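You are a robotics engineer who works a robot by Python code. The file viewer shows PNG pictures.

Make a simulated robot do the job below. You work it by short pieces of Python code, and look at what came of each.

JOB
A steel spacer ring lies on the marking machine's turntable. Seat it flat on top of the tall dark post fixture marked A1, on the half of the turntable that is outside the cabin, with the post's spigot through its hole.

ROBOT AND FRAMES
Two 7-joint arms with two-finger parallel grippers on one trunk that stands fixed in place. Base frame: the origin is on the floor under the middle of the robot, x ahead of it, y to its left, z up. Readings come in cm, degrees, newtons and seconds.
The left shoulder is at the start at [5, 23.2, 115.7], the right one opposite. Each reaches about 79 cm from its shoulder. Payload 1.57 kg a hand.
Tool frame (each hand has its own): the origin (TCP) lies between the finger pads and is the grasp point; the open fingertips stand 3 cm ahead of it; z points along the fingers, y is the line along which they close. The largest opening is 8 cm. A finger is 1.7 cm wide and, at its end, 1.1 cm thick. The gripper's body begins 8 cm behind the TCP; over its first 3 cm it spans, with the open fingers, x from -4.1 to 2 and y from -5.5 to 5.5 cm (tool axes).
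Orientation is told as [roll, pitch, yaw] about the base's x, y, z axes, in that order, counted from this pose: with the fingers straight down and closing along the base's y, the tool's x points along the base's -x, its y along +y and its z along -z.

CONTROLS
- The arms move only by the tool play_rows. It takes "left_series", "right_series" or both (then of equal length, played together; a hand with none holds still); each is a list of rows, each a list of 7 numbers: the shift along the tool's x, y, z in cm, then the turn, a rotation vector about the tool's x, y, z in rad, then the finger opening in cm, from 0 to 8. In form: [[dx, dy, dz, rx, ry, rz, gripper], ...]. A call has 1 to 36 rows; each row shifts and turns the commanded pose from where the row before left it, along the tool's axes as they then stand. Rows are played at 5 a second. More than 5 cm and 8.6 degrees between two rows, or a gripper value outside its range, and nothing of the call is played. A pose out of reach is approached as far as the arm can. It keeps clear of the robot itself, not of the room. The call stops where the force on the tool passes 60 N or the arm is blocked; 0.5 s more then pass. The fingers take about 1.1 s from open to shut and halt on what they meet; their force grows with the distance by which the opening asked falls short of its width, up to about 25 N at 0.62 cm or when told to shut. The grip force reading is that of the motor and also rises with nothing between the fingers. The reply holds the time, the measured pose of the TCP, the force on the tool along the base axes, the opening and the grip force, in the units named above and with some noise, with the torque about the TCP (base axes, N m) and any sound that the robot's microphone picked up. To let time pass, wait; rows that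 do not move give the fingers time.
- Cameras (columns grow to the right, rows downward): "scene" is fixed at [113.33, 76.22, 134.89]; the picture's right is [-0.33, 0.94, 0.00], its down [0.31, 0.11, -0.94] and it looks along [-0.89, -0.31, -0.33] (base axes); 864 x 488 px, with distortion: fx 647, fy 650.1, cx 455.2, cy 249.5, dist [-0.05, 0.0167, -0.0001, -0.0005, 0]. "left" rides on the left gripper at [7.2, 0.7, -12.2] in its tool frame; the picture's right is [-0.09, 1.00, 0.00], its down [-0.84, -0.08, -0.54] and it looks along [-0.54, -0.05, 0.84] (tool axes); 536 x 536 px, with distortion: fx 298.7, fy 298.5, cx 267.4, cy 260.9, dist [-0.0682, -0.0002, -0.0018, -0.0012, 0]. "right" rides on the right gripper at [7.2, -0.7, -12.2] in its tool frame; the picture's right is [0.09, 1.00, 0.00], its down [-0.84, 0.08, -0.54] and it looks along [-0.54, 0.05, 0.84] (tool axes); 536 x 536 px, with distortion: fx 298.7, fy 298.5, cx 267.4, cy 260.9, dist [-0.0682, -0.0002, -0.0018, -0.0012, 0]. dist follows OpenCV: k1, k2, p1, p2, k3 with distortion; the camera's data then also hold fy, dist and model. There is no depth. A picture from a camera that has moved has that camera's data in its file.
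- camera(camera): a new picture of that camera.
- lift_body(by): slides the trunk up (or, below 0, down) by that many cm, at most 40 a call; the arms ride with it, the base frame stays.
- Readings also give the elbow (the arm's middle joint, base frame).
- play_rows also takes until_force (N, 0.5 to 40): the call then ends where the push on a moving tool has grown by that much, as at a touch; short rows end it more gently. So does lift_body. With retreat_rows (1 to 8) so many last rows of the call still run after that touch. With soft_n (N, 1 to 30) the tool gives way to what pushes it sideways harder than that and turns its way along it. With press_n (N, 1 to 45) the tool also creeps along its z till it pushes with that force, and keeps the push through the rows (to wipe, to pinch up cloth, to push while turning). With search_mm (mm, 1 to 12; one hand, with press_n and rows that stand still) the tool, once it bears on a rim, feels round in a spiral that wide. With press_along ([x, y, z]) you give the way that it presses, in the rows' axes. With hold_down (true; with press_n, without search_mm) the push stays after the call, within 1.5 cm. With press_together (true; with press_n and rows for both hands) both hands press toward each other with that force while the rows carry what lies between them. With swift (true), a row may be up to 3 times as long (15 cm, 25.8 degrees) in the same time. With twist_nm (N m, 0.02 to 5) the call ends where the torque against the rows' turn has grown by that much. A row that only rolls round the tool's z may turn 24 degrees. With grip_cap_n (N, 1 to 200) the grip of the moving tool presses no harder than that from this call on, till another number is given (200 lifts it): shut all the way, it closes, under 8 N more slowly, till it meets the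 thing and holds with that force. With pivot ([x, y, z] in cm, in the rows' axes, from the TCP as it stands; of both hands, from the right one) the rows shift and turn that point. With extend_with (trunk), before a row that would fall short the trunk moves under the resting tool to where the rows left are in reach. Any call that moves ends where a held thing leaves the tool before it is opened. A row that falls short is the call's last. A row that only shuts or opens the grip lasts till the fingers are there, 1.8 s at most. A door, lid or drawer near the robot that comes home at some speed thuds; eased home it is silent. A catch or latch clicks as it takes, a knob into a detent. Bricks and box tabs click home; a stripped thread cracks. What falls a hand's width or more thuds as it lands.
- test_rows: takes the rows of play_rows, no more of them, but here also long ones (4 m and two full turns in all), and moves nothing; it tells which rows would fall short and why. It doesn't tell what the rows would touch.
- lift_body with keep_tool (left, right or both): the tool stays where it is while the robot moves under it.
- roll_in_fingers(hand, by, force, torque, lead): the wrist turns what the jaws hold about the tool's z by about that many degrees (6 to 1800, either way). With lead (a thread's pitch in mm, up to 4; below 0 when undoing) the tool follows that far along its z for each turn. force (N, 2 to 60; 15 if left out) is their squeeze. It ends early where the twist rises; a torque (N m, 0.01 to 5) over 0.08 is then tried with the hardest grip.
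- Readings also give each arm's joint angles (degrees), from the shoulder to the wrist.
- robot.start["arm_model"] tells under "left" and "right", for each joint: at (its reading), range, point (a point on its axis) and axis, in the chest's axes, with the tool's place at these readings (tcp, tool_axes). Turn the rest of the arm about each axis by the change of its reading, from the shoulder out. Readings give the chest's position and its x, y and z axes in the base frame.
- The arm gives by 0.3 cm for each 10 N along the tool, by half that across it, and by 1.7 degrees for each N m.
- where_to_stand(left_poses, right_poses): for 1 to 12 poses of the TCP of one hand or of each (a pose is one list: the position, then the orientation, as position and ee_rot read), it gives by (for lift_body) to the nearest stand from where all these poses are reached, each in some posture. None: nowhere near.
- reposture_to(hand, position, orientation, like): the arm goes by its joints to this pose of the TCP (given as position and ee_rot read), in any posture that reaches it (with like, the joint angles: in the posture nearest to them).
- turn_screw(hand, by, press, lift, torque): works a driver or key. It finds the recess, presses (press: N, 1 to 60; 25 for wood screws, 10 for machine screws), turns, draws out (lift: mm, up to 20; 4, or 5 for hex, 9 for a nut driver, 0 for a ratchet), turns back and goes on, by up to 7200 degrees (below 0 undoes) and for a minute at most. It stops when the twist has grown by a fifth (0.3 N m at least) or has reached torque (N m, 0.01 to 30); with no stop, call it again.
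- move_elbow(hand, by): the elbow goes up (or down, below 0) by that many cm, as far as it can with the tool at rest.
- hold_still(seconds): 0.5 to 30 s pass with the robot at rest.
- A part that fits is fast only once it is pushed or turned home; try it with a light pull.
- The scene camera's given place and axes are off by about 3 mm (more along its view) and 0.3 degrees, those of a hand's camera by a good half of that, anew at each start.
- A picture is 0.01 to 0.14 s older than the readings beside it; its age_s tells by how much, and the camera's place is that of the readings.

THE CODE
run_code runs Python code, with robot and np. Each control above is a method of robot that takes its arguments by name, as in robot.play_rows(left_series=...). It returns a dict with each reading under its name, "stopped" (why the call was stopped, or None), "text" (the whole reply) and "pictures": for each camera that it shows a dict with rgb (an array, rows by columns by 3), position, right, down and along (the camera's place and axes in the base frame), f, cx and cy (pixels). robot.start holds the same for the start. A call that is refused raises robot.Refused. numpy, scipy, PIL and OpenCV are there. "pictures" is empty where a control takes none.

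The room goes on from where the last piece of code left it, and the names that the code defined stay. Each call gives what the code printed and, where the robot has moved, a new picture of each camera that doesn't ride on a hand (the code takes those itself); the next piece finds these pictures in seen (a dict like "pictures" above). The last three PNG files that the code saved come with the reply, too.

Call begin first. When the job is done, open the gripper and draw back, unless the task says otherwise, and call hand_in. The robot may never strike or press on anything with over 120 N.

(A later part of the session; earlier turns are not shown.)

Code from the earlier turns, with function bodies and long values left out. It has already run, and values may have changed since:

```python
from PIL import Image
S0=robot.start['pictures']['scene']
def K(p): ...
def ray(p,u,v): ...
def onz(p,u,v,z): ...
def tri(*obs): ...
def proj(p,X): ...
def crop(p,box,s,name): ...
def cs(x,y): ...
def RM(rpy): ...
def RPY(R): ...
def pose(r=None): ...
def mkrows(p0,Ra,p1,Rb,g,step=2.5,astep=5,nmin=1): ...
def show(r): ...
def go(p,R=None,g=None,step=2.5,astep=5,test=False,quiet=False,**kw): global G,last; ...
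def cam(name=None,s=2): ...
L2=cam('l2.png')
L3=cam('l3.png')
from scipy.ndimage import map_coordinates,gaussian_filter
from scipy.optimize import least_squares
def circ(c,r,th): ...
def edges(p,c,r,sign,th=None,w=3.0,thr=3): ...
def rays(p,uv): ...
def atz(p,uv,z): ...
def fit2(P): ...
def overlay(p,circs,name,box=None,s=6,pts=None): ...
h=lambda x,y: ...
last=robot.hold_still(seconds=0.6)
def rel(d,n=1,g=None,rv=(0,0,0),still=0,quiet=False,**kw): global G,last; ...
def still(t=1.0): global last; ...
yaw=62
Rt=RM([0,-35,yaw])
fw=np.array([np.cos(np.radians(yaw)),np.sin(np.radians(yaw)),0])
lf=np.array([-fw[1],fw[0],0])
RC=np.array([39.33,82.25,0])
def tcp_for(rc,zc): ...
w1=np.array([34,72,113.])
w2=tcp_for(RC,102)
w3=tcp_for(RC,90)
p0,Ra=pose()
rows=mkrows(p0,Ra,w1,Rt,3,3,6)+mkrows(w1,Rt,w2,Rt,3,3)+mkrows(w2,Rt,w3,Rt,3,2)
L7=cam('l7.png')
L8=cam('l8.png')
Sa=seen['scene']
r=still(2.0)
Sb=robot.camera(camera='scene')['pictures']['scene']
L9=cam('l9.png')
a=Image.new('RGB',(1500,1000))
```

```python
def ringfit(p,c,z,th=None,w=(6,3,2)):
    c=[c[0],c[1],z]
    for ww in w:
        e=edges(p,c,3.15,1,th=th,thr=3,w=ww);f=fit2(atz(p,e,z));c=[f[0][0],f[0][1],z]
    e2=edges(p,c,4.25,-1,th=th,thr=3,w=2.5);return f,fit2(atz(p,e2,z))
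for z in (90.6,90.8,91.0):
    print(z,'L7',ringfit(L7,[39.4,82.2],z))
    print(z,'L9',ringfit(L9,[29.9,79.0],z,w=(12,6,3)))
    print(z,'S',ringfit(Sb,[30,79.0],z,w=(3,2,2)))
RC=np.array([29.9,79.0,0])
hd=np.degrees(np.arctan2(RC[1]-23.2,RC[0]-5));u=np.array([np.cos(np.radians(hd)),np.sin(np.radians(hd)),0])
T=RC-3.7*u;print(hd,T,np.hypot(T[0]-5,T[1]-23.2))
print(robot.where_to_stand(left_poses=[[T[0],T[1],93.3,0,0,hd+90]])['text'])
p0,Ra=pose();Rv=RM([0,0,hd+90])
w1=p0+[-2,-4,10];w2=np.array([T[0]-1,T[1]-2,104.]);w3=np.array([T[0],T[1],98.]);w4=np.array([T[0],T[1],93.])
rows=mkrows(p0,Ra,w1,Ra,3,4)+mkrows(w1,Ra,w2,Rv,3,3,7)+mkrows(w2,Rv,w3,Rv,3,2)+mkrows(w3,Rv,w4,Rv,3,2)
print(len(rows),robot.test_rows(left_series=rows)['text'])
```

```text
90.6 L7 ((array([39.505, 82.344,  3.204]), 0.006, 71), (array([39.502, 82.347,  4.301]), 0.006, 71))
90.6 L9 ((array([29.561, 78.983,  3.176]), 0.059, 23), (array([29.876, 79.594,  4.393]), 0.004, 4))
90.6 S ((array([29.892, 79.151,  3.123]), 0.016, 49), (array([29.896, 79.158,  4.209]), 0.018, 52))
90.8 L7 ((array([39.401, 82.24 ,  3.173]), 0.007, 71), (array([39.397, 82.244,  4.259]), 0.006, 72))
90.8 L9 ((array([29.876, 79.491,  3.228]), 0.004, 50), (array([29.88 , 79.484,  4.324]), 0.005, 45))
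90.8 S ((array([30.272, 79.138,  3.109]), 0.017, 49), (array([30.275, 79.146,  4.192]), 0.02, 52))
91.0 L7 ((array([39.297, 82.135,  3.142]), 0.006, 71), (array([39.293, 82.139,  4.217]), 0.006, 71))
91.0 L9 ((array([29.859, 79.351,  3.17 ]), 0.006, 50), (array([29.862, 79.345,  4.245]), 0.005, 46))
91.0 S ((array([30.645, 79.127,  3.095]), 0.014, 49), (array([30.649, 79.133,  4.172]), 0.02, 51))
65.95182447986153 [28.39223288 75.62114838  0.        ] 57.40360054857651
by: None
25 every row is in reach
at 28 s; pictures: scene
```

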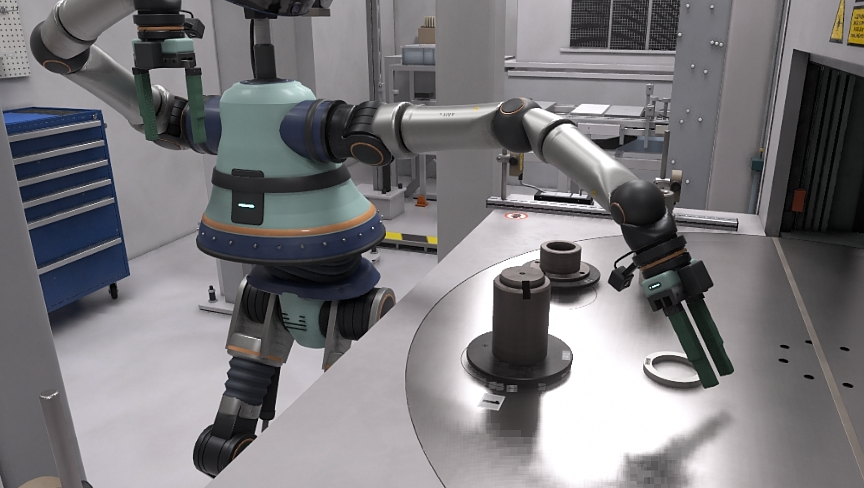

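```python
RC=np.array([29.86,79.35,0])
hd=66;u=np.array([np.cos(np.radians(hd)),np.sin(np.radians(hd)),0])
T=RC-3.7*u;print(T,np.hypot(T[0]-5,T[1]-23.2))
p0,Ra=pose();Rv=RM([0,0,hd+90])
w1=p0+[-2,-4,12];w2=np.array([T[0]-1,T[1]-2,106.]);w3=np.array([T[0]-.3,T[1]-.6,99.]);w4=np.array([T[0],T[1],93.])
rows=mkrows(p0,Ra,w1,Ra,3,4)+mkrows(w1,Ra,w2,Rv,3,3,7)+mkrows(w2,Rv,w3,Rv,3,2)+mkrows(w3,Rv,w4,Rv,3,2)
t=robot.test_rows(left_series=rows)['text'];print(len(rows),t)
if 'every row' in t:
    go(w1,Ra,g=3.2);go(w2,Rv,astep=6);go(w3,Rv,step=1.5);rel([0,0,0],still=2)
    L10=cam('l10.png')
```

```text
[28.35507442 75.96988181  0.        ] 57.70719129439697
27 every row is in reach
{'time': 29.4, 'stopped': None, 'left_position': [33.26, 79.15, 107.98], 'left_ee_rot': [-0.3, -35.0, 62.1], 'left_force': [0.2, 0.0, -0.4], 'left_wrist_torque': [0.01, 0.0, 0.01], 'left_finger_gap': 3.19, 'left_grasp_force': 0.0, 'left_joint angles': [13.5, 108.9, -24.7, 63.3, -87.7, 59.0, -145.7], 'left_elbow': [4.92, 51.3, 124.83], 'chest position': [-0.08, 0.05, 115.88]}
{'time': 33.2, 'stopped': None, 'left_position': [27.53, 73.9, 105.9], 'left_ee_rot': [0.1, -0.3, 156.3], 'left_force': [0.9, -0.2, 0.4], 'left_wrist_torque': [0.04, 0.02, 0.03], 'left_finger_gap': 3.19, 'left_grasp_force': 0.0, 'left_joint angles': [-23.2, 110.6, 0.1, 34.3, -59.6, 92.7, -74.4], 'left_elbow': [10.93, 50.88, 124.52], 'chest position': [-0.09, 0.03, 115.88]}
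{'time': 34.6, 'stopped': None, 'left_position': [28.08, 75.55, 99.06], 'left_ee_rot': [-0.1, 0.1, 155.6], 'left_force': [0.3, -0.3, -0.3], 'left_wrist_torque': [-0.01, 0.03, -0.04], 'left_finger_gap': 3.19, 'left_grasp_force': 0.1, 'left_joint angles': [-45.6, 108.2, 8.9, 27.2, -50.3, 85.1, -79.9], 'left_elbow': [13.42, 51.03, 121.16], 'chest position': [-0.09, 0.04, 115.88]}
{'time': 35.3, 'stopped': None, 'left_position': [28.07, 75.53, 99.05], 'left_ee_rot': [-0.1, 0.1, 155.6], 'left_force': [0.1, 0.8, -0.5], 'left_wrist_torque': [-0.02, -0.02, -0.01], 'left_finger_gap': 3.19, 'left_grasp_force': 0.0, 'left_joint angles': [-45.2, 108.2, 8.7, 27.5, -50.5, 85.0, -79.7], 'left_elbow': [13.11, 51.3, 121.05], 'chest position': [-0.09, 0.04, 115.88]}
at 35 s; pictures: scene, l10.png
```

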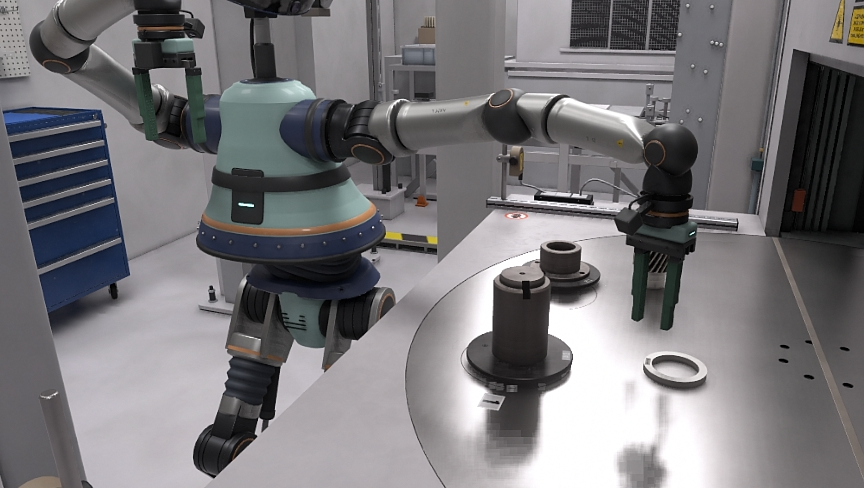

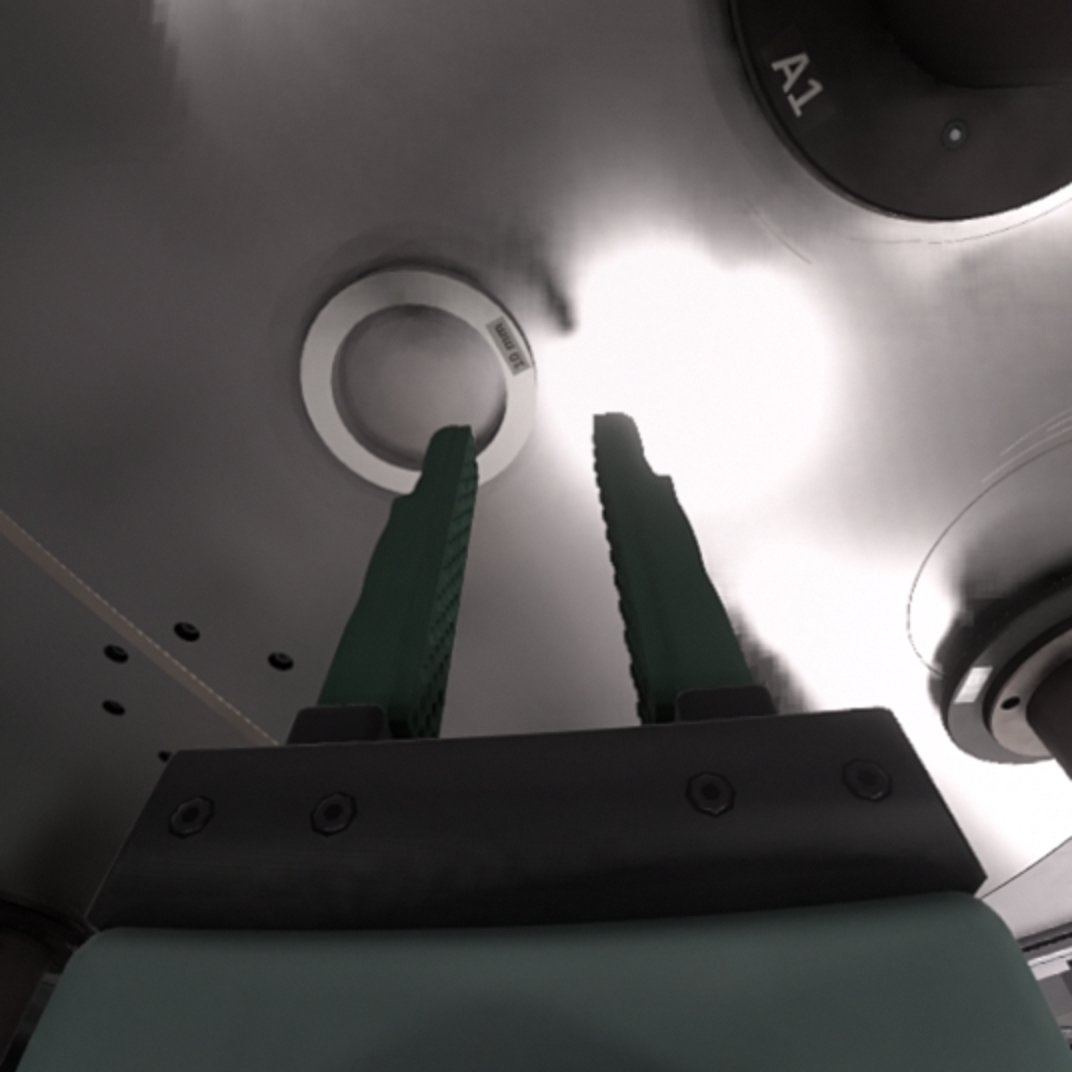

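```python
for z in (90.8,91.0): print(z,ringfit(L10,RC,z))
f=ringfit(L10,RC,90.95)[0][0];RC=np.array([f[0],f[1],0]);T=RC-3.7*u;print(T)
go([T[0],T[1],95.2],Rv,step=1.0);rel([0,0,0],still=2)
L11=cam('l11.png')
for z in (90.8,91.0): print(z,ringfit(L11,RC,z))
```

```text
90.8 ((array([29.673, 79.348,  3.165]), 0.007, 66), (array([29.676, 79.361,  4.242]), 0.007, 60))
91.0 ((array([29.718, 79.275,  3.133]), 0.004, 66), (array([29.72 , 79.288,  4.201]), 0.007, 60))
[28.20207442 75.91288181  0.        ]
{'time': 36.6, 'stopped': None, 'left_position': [28.1, 75.98, 95.24], 'left_ee_rot': [-0.3, 0.0, 156.1], 'left_force': [-0.3, 0.1, 0.4], 'left_wrist_torque': [0.0, 0.03, 0.0], 'left_finger_gap': 3.19, 'left_grasp_force': 0.1, 'left_joint angles': [-57.8, 107.7, 13.1, 25.2, -44.1, 80.9, -81.2], 'left_elbow': [14.06, 51.0, 119.34], 'chest position': [-0.09, 0.04, 115.88]}
{'time': 37.3, 'stopped': None, 'left_position': [28.1, 75.97, 95.23], 'left_ee_rot': [-0.3, 0.0, 156.1], 'left_force': [-0.6, -0.1, 0.0], 'left_wrist_torque': [-0.01, 0.01, 0.0], 'left_finger_gap': 3.19, 'left_grasp_force': 0.1, 'left_joint angles': [-57.6, 107.7, 13.1, 25.3, -44.2, 80.9, -81.1], 'left_elbow': [14.06, 51.0, 119.34], 'chest position': [-0.09, 0.04, 115.88]}
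90.8 ((array([29.723, 79.41 ,  3.172]), 0.006, 60), (array([29.726, 79.421,  4.249]), 0.006, 60))
91.0 ((array([29.778, 79.325,  3.135]), 0.004, 61), (array([29.783, 79.334,  4.198]), 0.007, 60))
at 37 s; pictures: scene, l11.png
```

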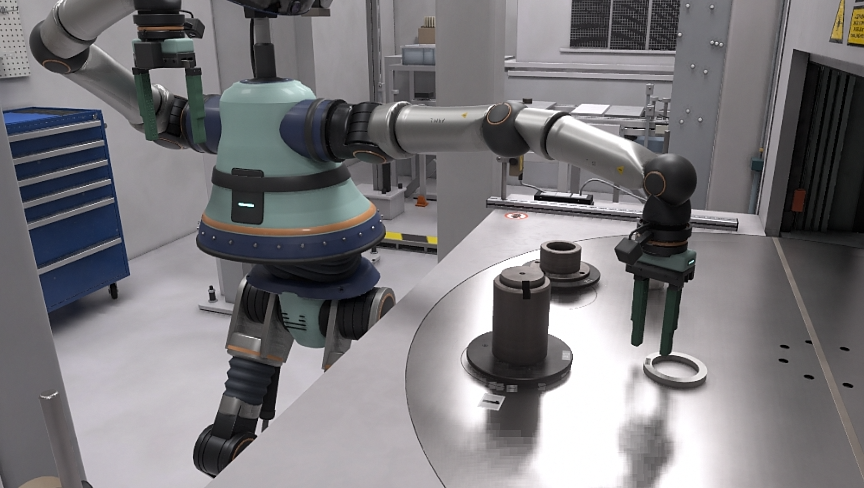

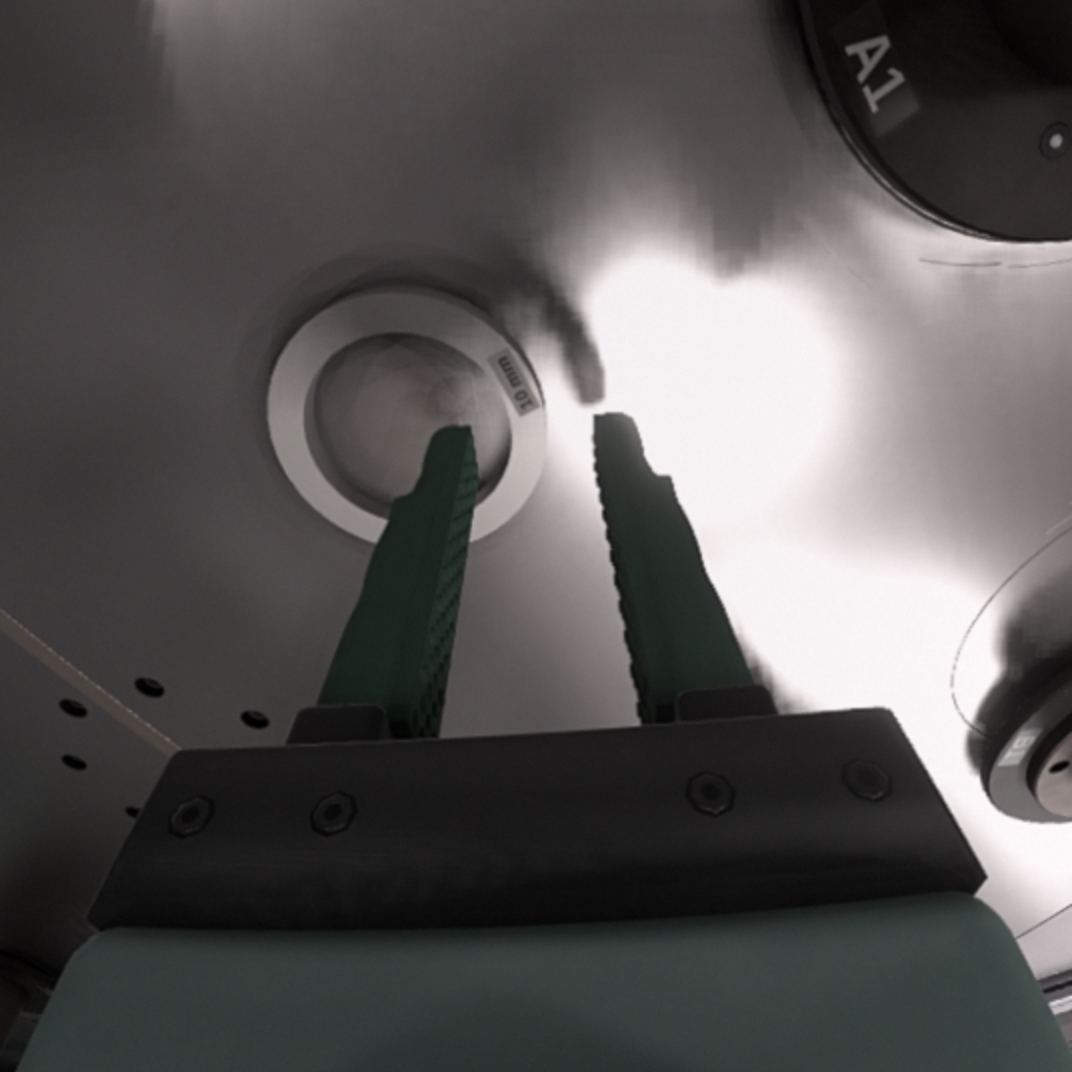

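```python
rel([0.15,0.05,-1.3],n=4,rv=(0.3,0,0),still=2)
rel([0,0,-1.4],n=20,until_force=4);still()
for i in range(4):
    r=rel([0,0,-0.06],still=4,quiet=True);print(r['left_position'],r['left_force'],r.get('left_mean force'))
    if r['left_mean force'][2]>2.5: break
L12=cam('l12.png');print(ringfit(L12,RC,90.88))
```

```text
{'time': 38.6, 'stopped': None, 'left_position': [28.36, 75.82, 93.84], 'left_ee_rot': [-0.3, 0.0, 156.1], 'left_force': [-0.2, -0.6, 0.4], 'left_wrist_torque': [-0.03, -0.03, 0.01], 'left_finger_gap': 3.19, 'left_grasp_force': 0.0, 'left_joint angles': [-61.6, 107.7, 14.5, 25.1, -42.0, 79.3, -81.4], 'left_elbow': [14.22, 51.06, 118.56], 'chest position': [-0.09, 0.04, 115.88]}
{'time': 42.3, 'stopped': "stopped in row 16 (left hand): the force on the tool changed by as much as was asked; the commanded pose now lies on the row's line, as far along as the tool got", 'left_position': [28.24, 75.89, 92.97], 'left_ee_rot': [-0.2, 0.0, 156.3], 'left_force': [0.4, 0.2, -0.6], 'left_wrist_torque': [-0.01, 0.0, 0.03], 'left_finger_gap': 3.19, 'left_grasp_force': 0.0, 'left_joint angles': [-65.5, 108.0, 15.8, 24.0, -39.8, 78.5, -82.0], 'left_elbow': [14.66, 50.93, 118.34], 'chest position': [-0.09, 0.04, 115.88]}
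{'time': 43.3, 'stopped': None, 'left_position': [28.28, 75.89, 92.97], 'left_ee_rot': [-0.1, 0.0, 156.2], 'left_force': [-0.1, -0.1, 0.4], 'left_wrist_torque': [-0.03, 0.0, -0.02], 'left_finger_gap': 3.19, 'left_grasp_force': 0.1, 'left_joint angles': [-65.5, 108.0, 15.8, 24.1, -39.8, 78.5, -82.0], 'left_elbow': [14.66, 50.93, 118.34], 'chest position': [-0.09, 0.04, 115.88]}
[28.27, 75.88, 92.97] [0.3, 1.0, 2.8] [0.24, 0.67, 2.12]
[28.27, 75.88, 92.97] [0.3, 1.2, 2.9] [0.19, 1.46, 2.48]
[28.27, 75.87, 92.97] [-0.8, 1.1, 2.7] [0.33, 1.32, 2.9]
((array([29.727, 79.417,  3.145]), 0.007, 63), (array([29.73 , 79.423,  4.213]), 0.007, 63))
at 47 s; pictures: scene, l12.png
```

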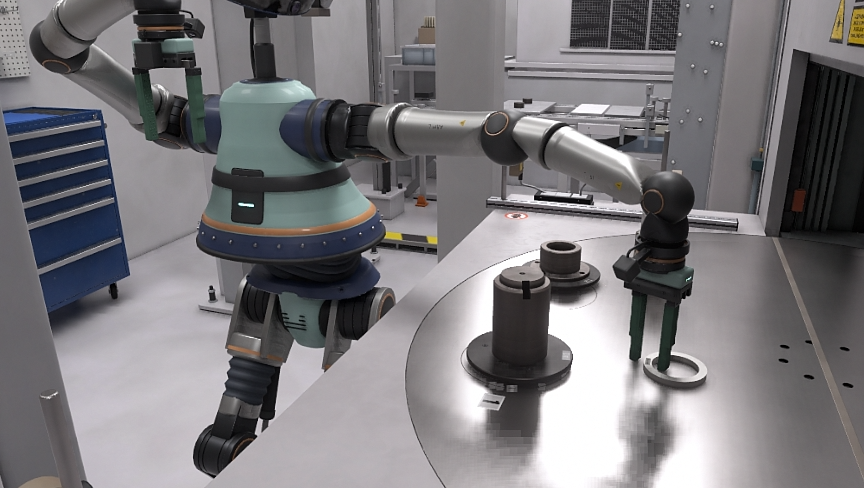

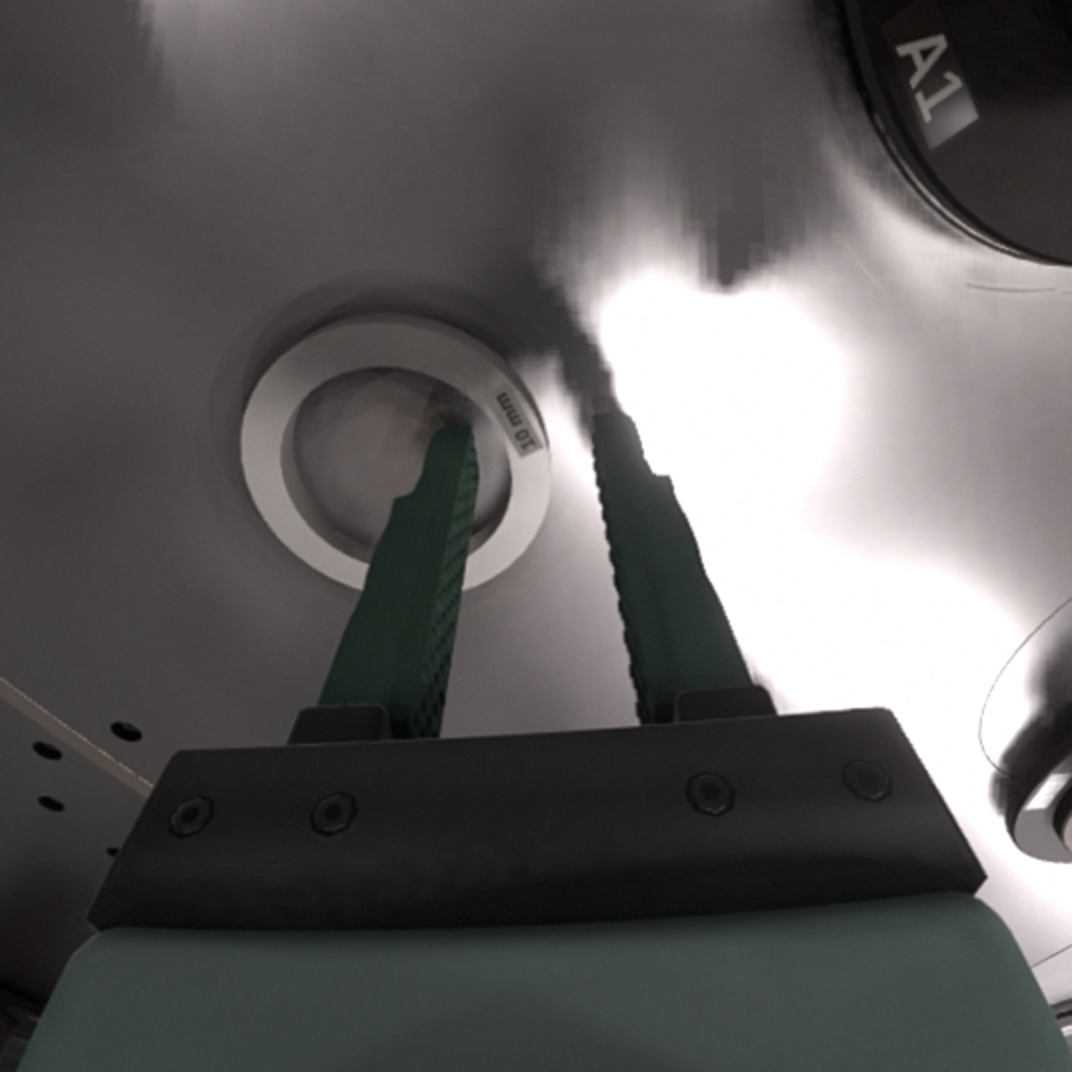

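```python
rel([0.0,0.1,0.65],n=3,still=3)
for i in range(3):
    dz=93.47-last['left_position'][2]
    if abs(dz)<0.04: break
    rel([0,0,dz],n=1,still=3)
last=robot.play_rows(left_series=[[0,0,0,0,0,0,g] for g in (2.6,2.2,1.8,1.5,1.2,0.9,0.5,0,0,0,0)]);G=0;show(last)
L13=cam('l13.png');print(ringfit(L13,RC,90.88))
```

```text
{'time': 47.8, 'stopped': None, 'left_position': [28.31, 75.82, 93.55], 'left_ee_rot': [-0.1, 0.0, 156.2], 'left_force': [-0.4, -0.3, 0.4], 'left_wrist_torque': [0.03, 0.03, 0.0], 'left_finger_gap': 3.2, 'left_grasp_force': 0.0, 'left_joint angles': [-64.7, 108.1, 15.5, 23.7, -40.1, 79.2, -82.1], 'left_elbow': [14.49, 50.83, 118.36], 'chest position': [-0.1, 0.04, 115.88]}
{'time': 48.7, 'stopped': None, 'left_position': [28.31, 75.82, 93.54], 'left_ee_rot': [-0.1, 0.0, 156.2], 'left_force': [0.4, -1.4, 0.8], 'left_wrist_torque': [0.0, 0.01, -0.02], 'left_finger_gap': 3.2, 'left_grasp_force': 0.0, 'left_joint angles': [-64.7, 108.1, 15.5, 23.7, -40.1, 79.2, -82.1], 'left_elbow': [14.49, 50.83, 118.36], 'chest position': [-0.09, 0.04, 115.88]}
{'time': 49.6, 'stopped': None, 'left_position': [28.4, 75.91, 93.33], 'left_ee_rot': [-0.1, 0.0, 156.2], 'left_force': [-0.1, 0.0, -0.4], 'left_wrist_torque': [-0.02, 0.0, 0.02], 'left_finger_gap': 3.2, 'left_grasp_force': 0.2, 'left_joint angles': [-65.0, 108.1, 15.6, 23.7, -40.0, 79.0, -82.1], 'left_elbow': [14.49, 50.83, 118.36], 'chest position': [-0.09, 0.04, 115.88]}
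{'time': 50.5, 'stopped': None, 'left_position': [28.43, 75.79, 93.43], 'left_ee_rot': [-0.1, 0.0, 156.2], 'left_force': [0.1, 0.0, -0.7], 'left_wrist_torque': [0.03, 0.01, -0.01], 'left_finger_gap': 3.2, 'left_grasp_force': 0.0, 'left_joint angles': [-64.7, 108.1, 15.5, 23.7, -40.1, 79.2, -82.1], 'left_elbow': [14.49, 50.83, 118.36], 'chest position': [-0.09, 0.04, 115.88]}
{'time': 53.3, 'stopped': None, 'left_position': [28.44, 75.79, 93.44], 'left_ee_rot': [-0.1, 0.0, 156.2], 'left_force': [-0.5, 0.0, -0.6], 'left_wrist_torque': [0.05, 0.03, -0.01], 'left_finger_gap': 1.0, 'left_grasp_force': 24.1, 'left_joint angles': [-64.7, 108.1, 15.5, 23.7, -40.1, 79.1, -82.1], 'left_elbow': [14.49, 50.83, 118.36], 'chest position': [-0.09, 0.04, 115.88]}
((array([29.667, 79.348,  3.166]), 0.006, 57), (array([29.673, 79.35 ,  4.242]), 0.011, 54))
at 53 s; pictures: scene, l13.png
```

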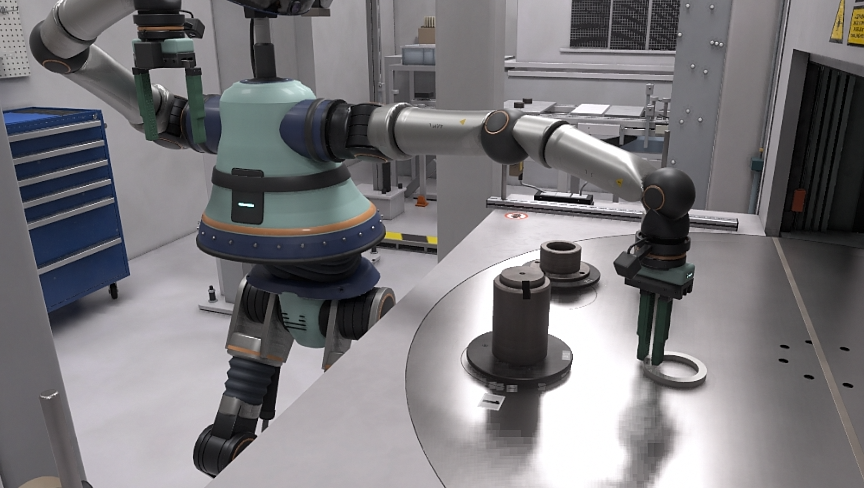

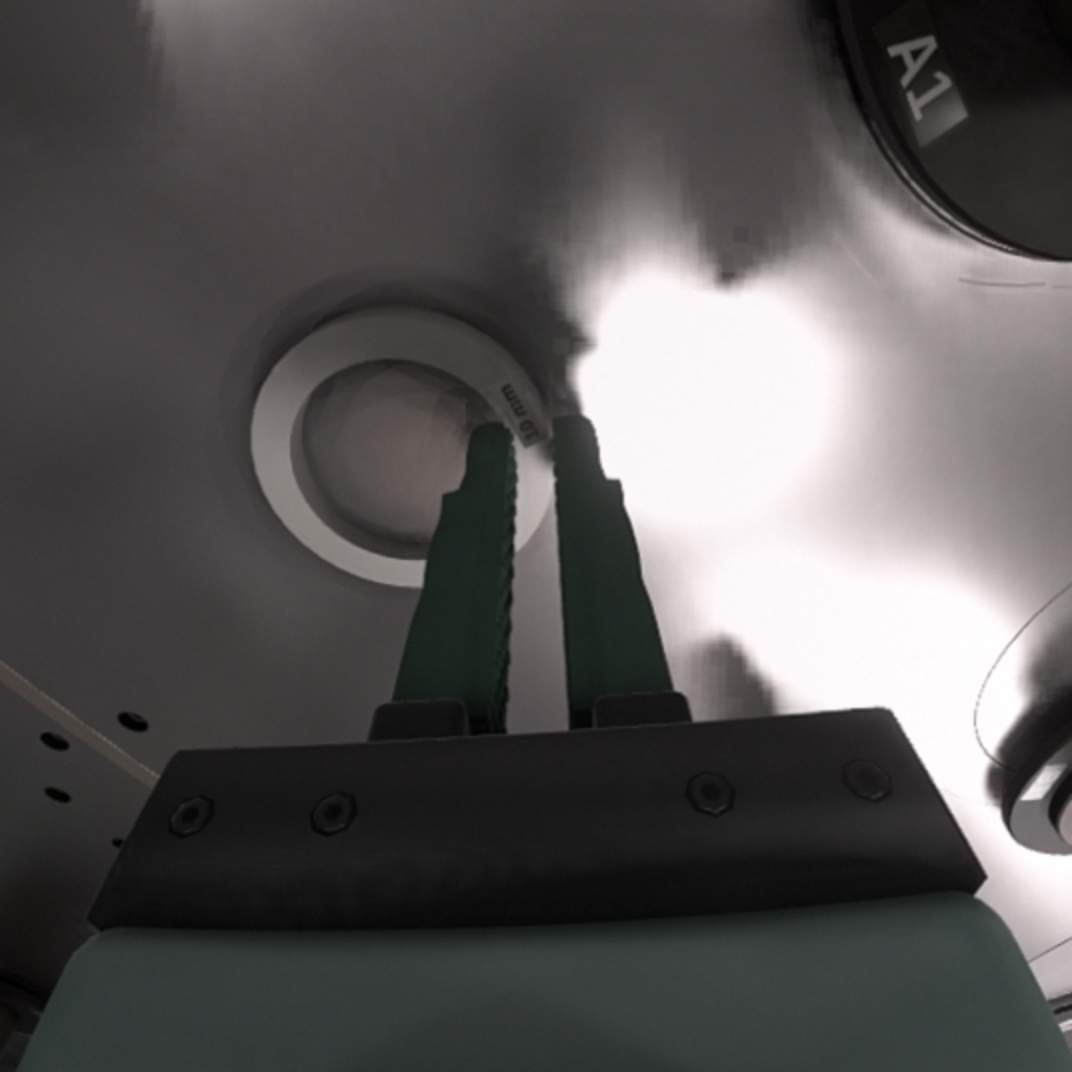

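```python
P13=pose()
rel([-0.2,-0.5,1.5],n=6,still=3);print(last.get('left_mean force'))
L14=cam('l14.png');P14=pose()
def toolcam(p,P):
    t,R=P;q=dict(p);q['position']=R.T@(np.array(p['position'])-t)
    for k in('right','down','along'): q[k]=R.T@np.array(p[k])
    return q
print({k:np.round(v,3) for k,v in toolcam(L14,P14).items() if k in('position','right','down','along')})
def ring5(p,c0,th=None,ri=3.155,ro=4.235):
    f,f2=ringfit(p,c0,c0[2],th=th,w=(6,3));c=[f[0][0],f[0][1],c0[2]]
    e1=edges(p,c,f[0][2],1,th=th,thr=3,w=3);e2=edges(p,[f2[0][0],f2[0][1],c0[2]],f2[0][2],-1,th=th,thr=3,w=3)
    o=np.array(p['position']);d=rays(p,np.vstack([e1,e2]));rr=np.r_[np.full(len(e1),ri),np.full(len(e2),ro)]
    def res(x):
        n=np.array([x[3],x[4],1.]);P=o+d*(((x[:3]-o)@n)/(d@n))[:,None]
        return np.linalg.norm(P-x[:3],axis=1)-rr
    r=least_squares(res,[*c,0,0],loss='cauchy',f_scale=.02)
    return np.round(r.x[:3],3),np.round(np.degrees(r.x[3:]),2),round(float(np.median(abs(r.fun))),4),len(rr)
for p,P,c in[(L13,P13,[29.7,79.35,90.88]),(L14,P14,[29.5,78.85,92.4])]:
    r=ring5(p,c);print(r,'tool',P[1].T@(r[0]-P[0]))
S=robot.camera(camera='scene')['pictures']['scene'];crop(S,(620,310,730,400),8,'a.png')
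```

```text
{'time': 55.2, 'stopped': None, 'left_position': [28.13, 75.35, 94.83], 'left_ee_rot': [-0.1, 0.0, 156.4], 'left_force': [1.0, 0.4, -2.6], 'left_wrist_torque': [-0.06, 0.01, -0.02], 'left_finger_gap': 1.0, 'left_grasp_force': 24.1, 'left_joint angles': [-52.2, 106.6, 10.3, 29.6, -47.0, 79.6, -78.9], 'left_elbow': [13.17, 51.34, 119.78], 'chest position': [-0.09, 0.06, 115.88]}
[-0.11, -0.07, -1.99]
{'position': array([  7.068,   0.721, -12.241]), 'right': array([-0.095,  0.995,  0.001]), 'down': array([-0.838, -0.08 , -0.54 ]), 'along': array([-0.538, -0.052,  0.842])}
(array([29.672, 79.347, 90.879]), array([-0.29, -0.42]), 0.0067, 112) tool [-0.30818031 -3.74720384  2.56754401]
(array([29.342, 78.883, 92.215]), array([-0.17, -0.27]), 0.0085, 108) tool [-0.3038015  -3.71816285  2.62149341]
at 55 s; pictures: scene, l14.png, a.png
```

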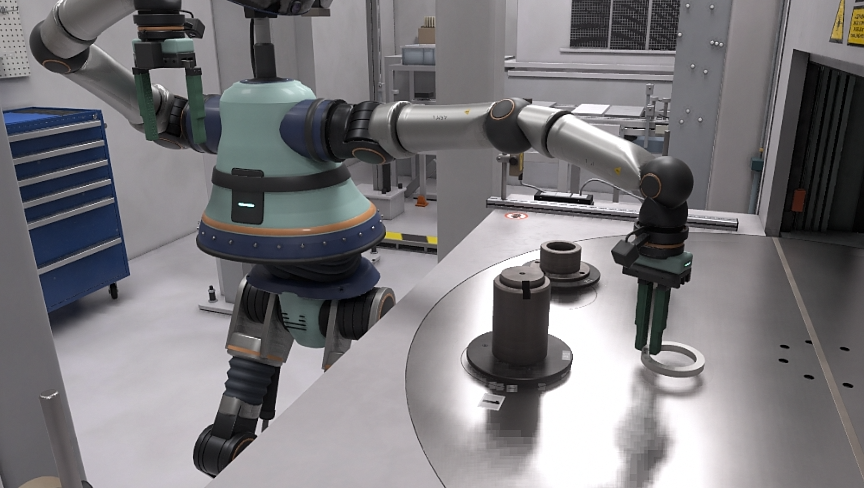

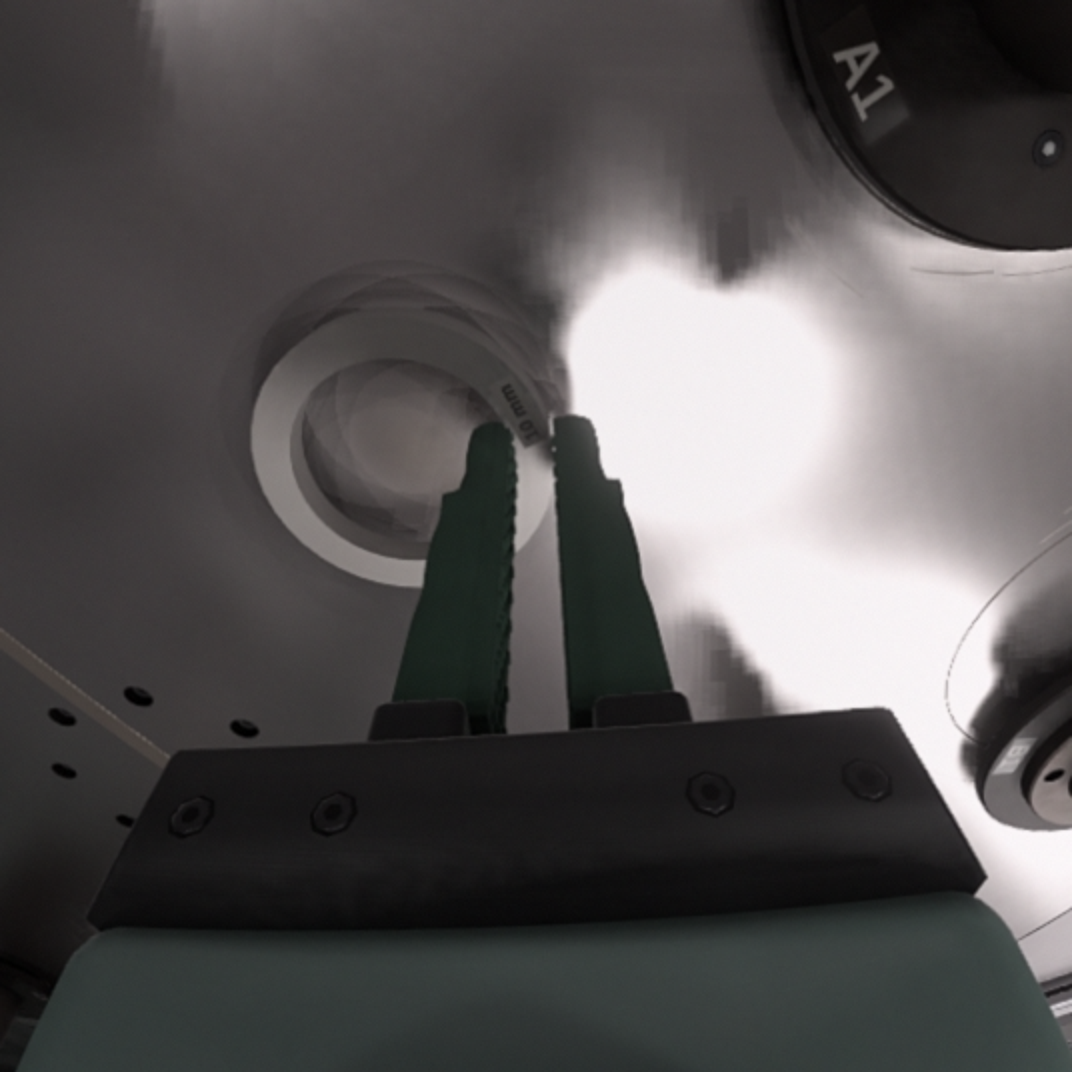

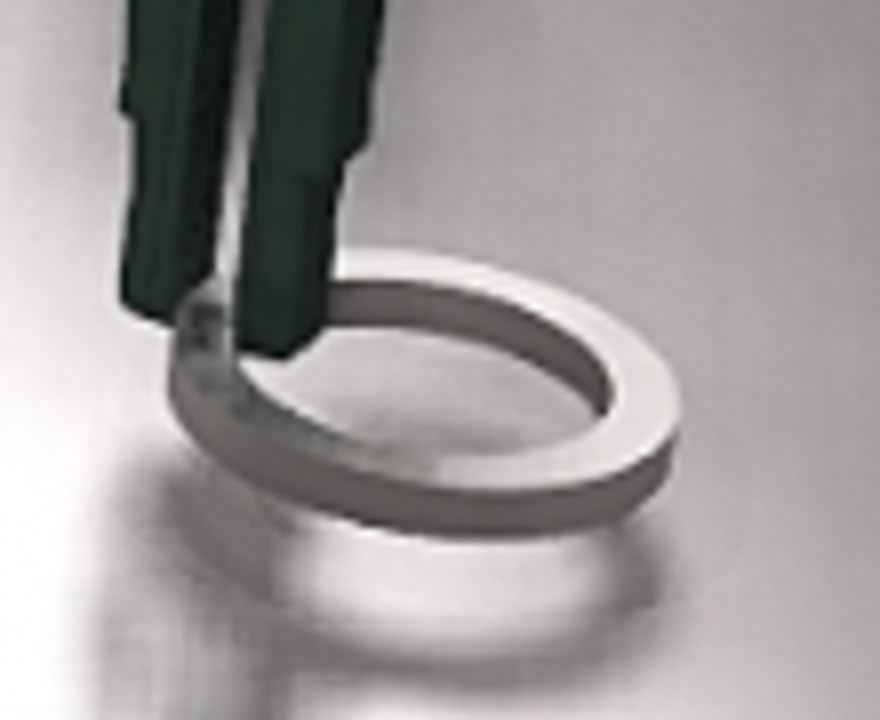

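```python
Rv=RM([0,0,156.3])
w1=np.array([26.5,72,100.]);w2=np.array([26.5,70,110.]);w3=np.array([32.2,54.7,110.])
p0,Ra=pose()
rows=mkrows(p0,Ra,w1,Rv,0,1.0)+mkrows(w1,Rv,w2,Rv,0,1.3)+mkrows(w2,Rv,w3,Rv,0,1.3)+[[0]*7]*2
t=robot.test_rows(left_series=rows)['text'];print(len(rows),t)
if 'every row' in t:
    last=robot.play_rows(left_series=rows);show(last);print(last.get('left_mean force'))
    L15=cam('l15.png');P15=pose()
```

```text
30 every row is in reach
{'time': 61.6, 'stopped': None, 'left_position': [32.28, 54.71, 110.08], 'left_ee_rot': [-0.1, 0.0, 156.4], 'left_force': [-0.5, 0.0, -2.2], 'left_wrist_torque': [-0.06, 0.04, 0.03], 'left_finger_gap': 1.0, 'left_grasp_force': 24.2, 'left_joint angles': [9.2, 123.1, -15.6, 88.4, -57.2, 86.8, -33.5], 'left_elbow': [4.52, 48.16, 131.75], 'chest position': [0.03, 0.02, 115.67]}
[0.07, 0.13, -2.35]
at 62 s; pictures: scene, l15.png
```

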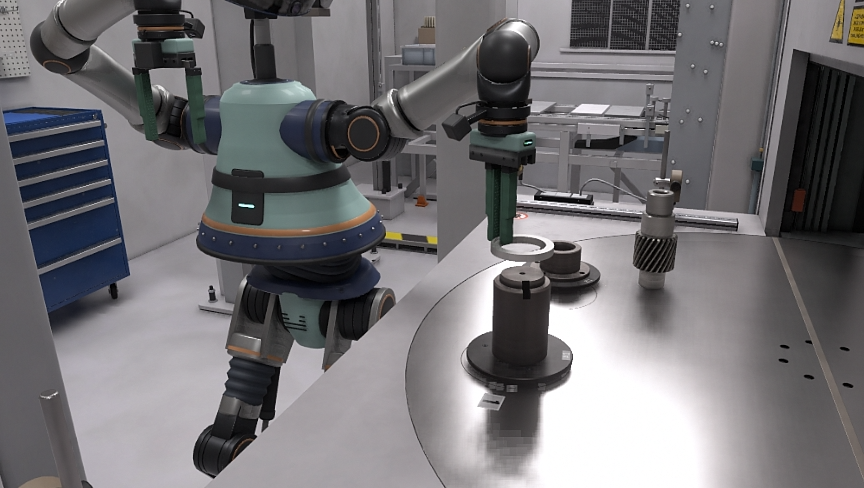

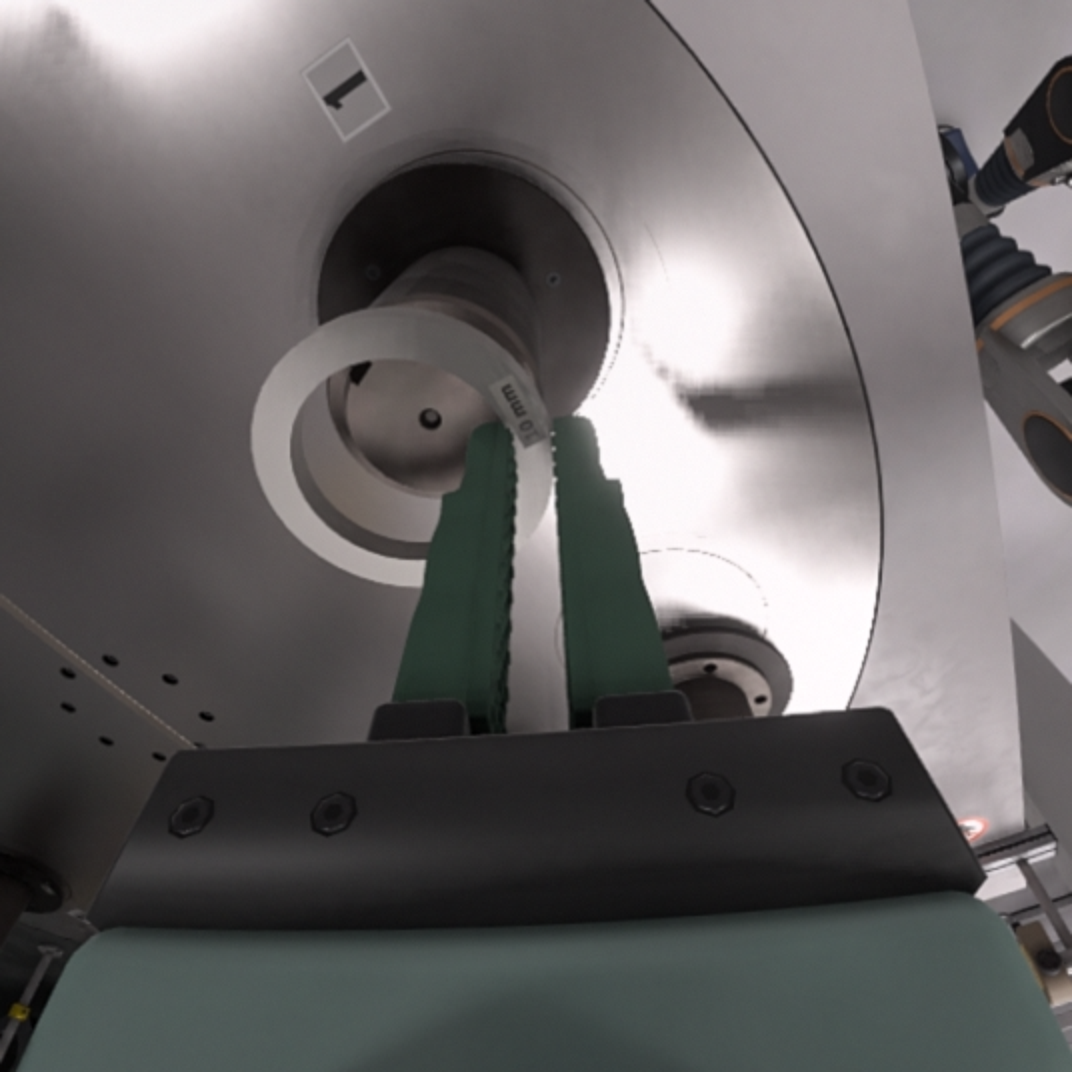

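```python
def holec(p,guess):
    g=gaussian_filter(p['rgb'].astype(float).mean(2),0.5)
    c=np.array([guess[0],guess[1],103.05])
    for w in (4,2.5,2):
        e=edges(p,c,0.38,1,th=np.arange(0,360,10),thr=2,w=w);f=fit2(atz(p,e,103.05));c[:2]=f[0][:2]
    return c,f
def measure(name=None):
    p=cam();P=pose()
    rc=P[0]+P[1]@np.array([-0.30,-3.73,2.6])
    r=ring5(p,rc)
    g=gaussian_filter(p['rgb'].astype(float).mean(2),2.5);uv=proj(p,[33.45,58.25,103.05])[0].round().astype(int)
    w=g[uv[1]-12:uv[1]+13,uv[0]-12:uv[0]+13];k=np.unravel_index(w.argmin(),w.shape)
    c,f=holec(p,onz(p,uv[0]-12+k[1],uv[1]-12+k[0],103.05))
    print('TCP',P[0],'ring',r,'tool',np.round(P[1].T@(r[0]-P[0]),3),'\nspigot',f,'offset needed',np.round(c[:2]-r[0][:2],3))
    if name: overlay(p,[(r[0],3.155),(r[0],4.235),(c,2.95),(c,.38)],name,s=6)
    return p,r,c
rel([0,0,-2.95],n=6,still=3)
L16,r,c=measure('a.png')
S=robot.camera(camera='scene')['pictures']['scene'];crop(S,(470,225,580,315),9,'b.png')
```

```text
{'time': 63.4, 'stopped': None, 'left_position': [32.09, 54.6, 107.17], 'left_ee_rot': [-0.1, -0.1, 156.3], 'left_force': [0.0, -0.6, -1.6], 'left_wrist_torque': [-0.08, 0.07, 0.01], 'left_finger_gap': 1.0, 'left_grasp_force': 24.4, 'left_joint angles': [10.3, 121.2, -19.1, 91.5, -59.4, 83.1, -32.2], 'left_elbow': [4.3, 48.68, 130.54], 'chest position': [0.03, 0.03, 115.67]}
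TCP [ 32.09  54.6  107.17] ring (array([ 33.308,  58.07 , 104.483]), array([-0.22,  0.05]), 0.0079, 108) tool [-0.275 -3.662  2.694] 
spigot (array([33.134, 58.221,  0.388]), 0.006, 36) offset needed [-0.174  0.151]
at 63 s; pictures: scene, a.png, b.png
```

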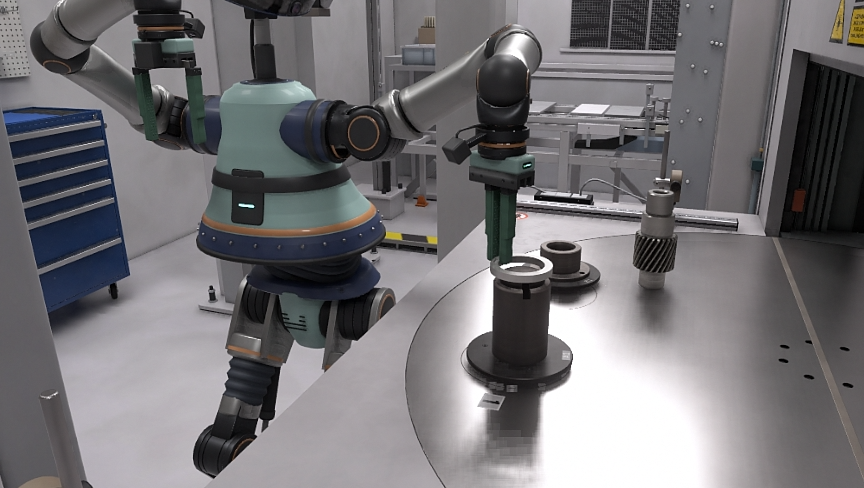

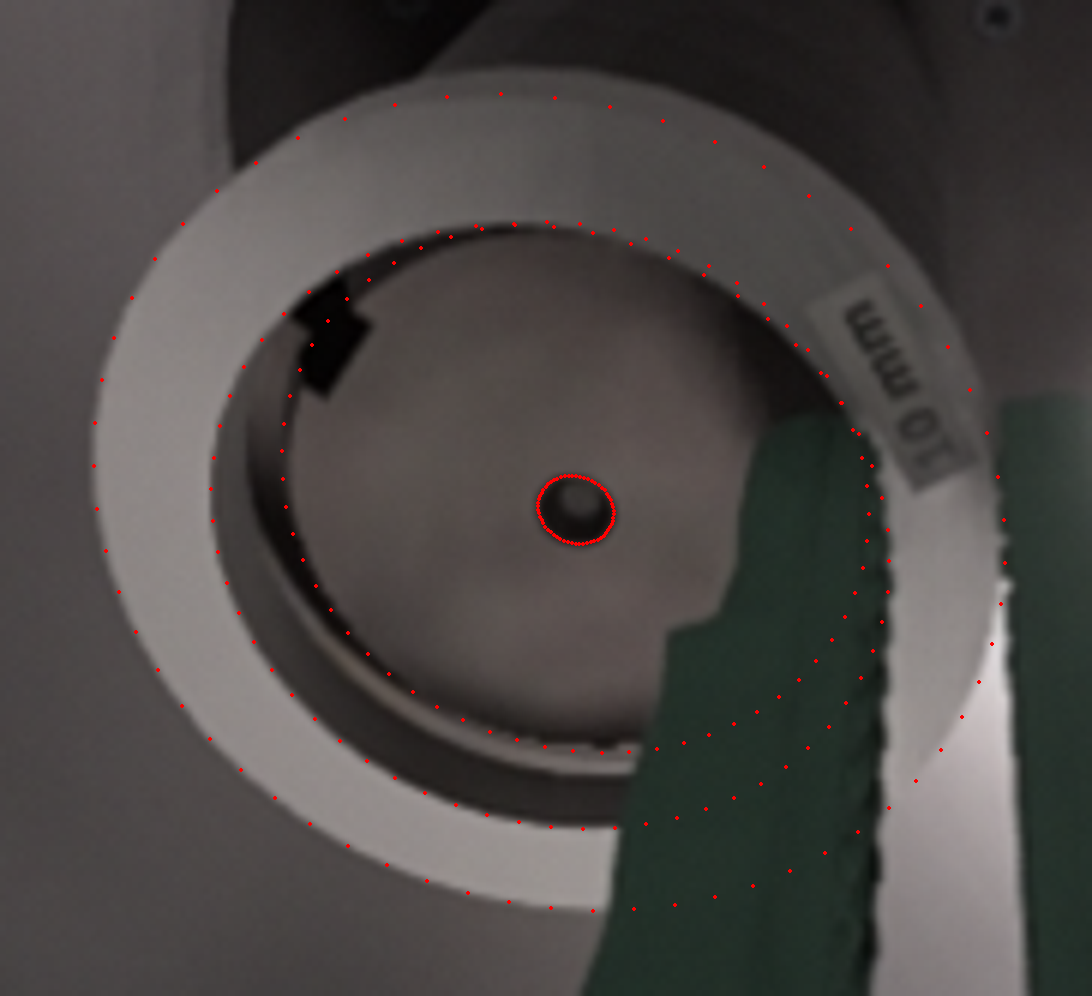

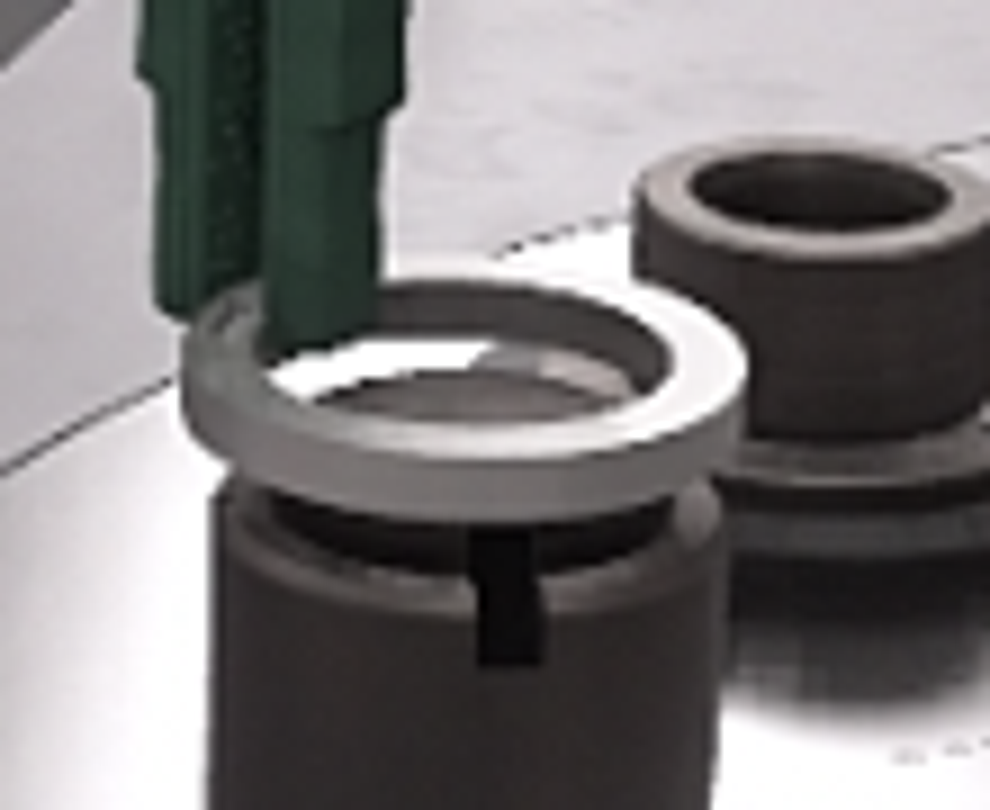

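```python
rel([-0.19,0.17,-0.25],n=3,still=3)
for i in range(2): L17,r,c=measure('a.png')
S=robot.camera(camera='scene')['pictures']['scene'];crop(S,(470,225,580,315),9,'b.png')
```

```text
{'time': 64.7, 'stopped': None, 'left_position': [31.98, 54.87, 106.78], 'left_ee_rot': [-0.1, -0.1, 156.3], 'left_force': [-0.1, 1.0, -1.8], 'left_wrist_torque': [-0.07, 0.05, 0.03], 'left_finger_gap': 1.0, 'left_grasp_force': 23.8, 'left_joint angles': [10.9, 121.0, -19.9, 91.7, -59.7, 82.8, -32.5], 'left_elbow': [4.21, 49.03, 130.6], 'chest position': [0.03, 0.03, 115.67]}
TCP [ 31.98  54.87 106.78] ring (array([ 33.329,  58.47 , 104.148]), array([-0.22,  0.05]), 0.0076, 104) tool [-0.207 -3.834  2.639] 
spigot (array([33.319, 58.396,  0.389]), 0.004, 36) offset needed [-0.01  -0.074]
TCP [ 31.98  54.87 106.78] ring (array([ 33.329,  58.467, 104.153]), array([-0.26,  0.09]), 0.0078, 104) tool [-0.206 -3.831  2.634] 
spigot (array([33.317, 58.396,  0.389]), 0.004, 36) offset needed [-0.012 -0.071]
at 65 s; pictures: scene, a.png, b.png
```

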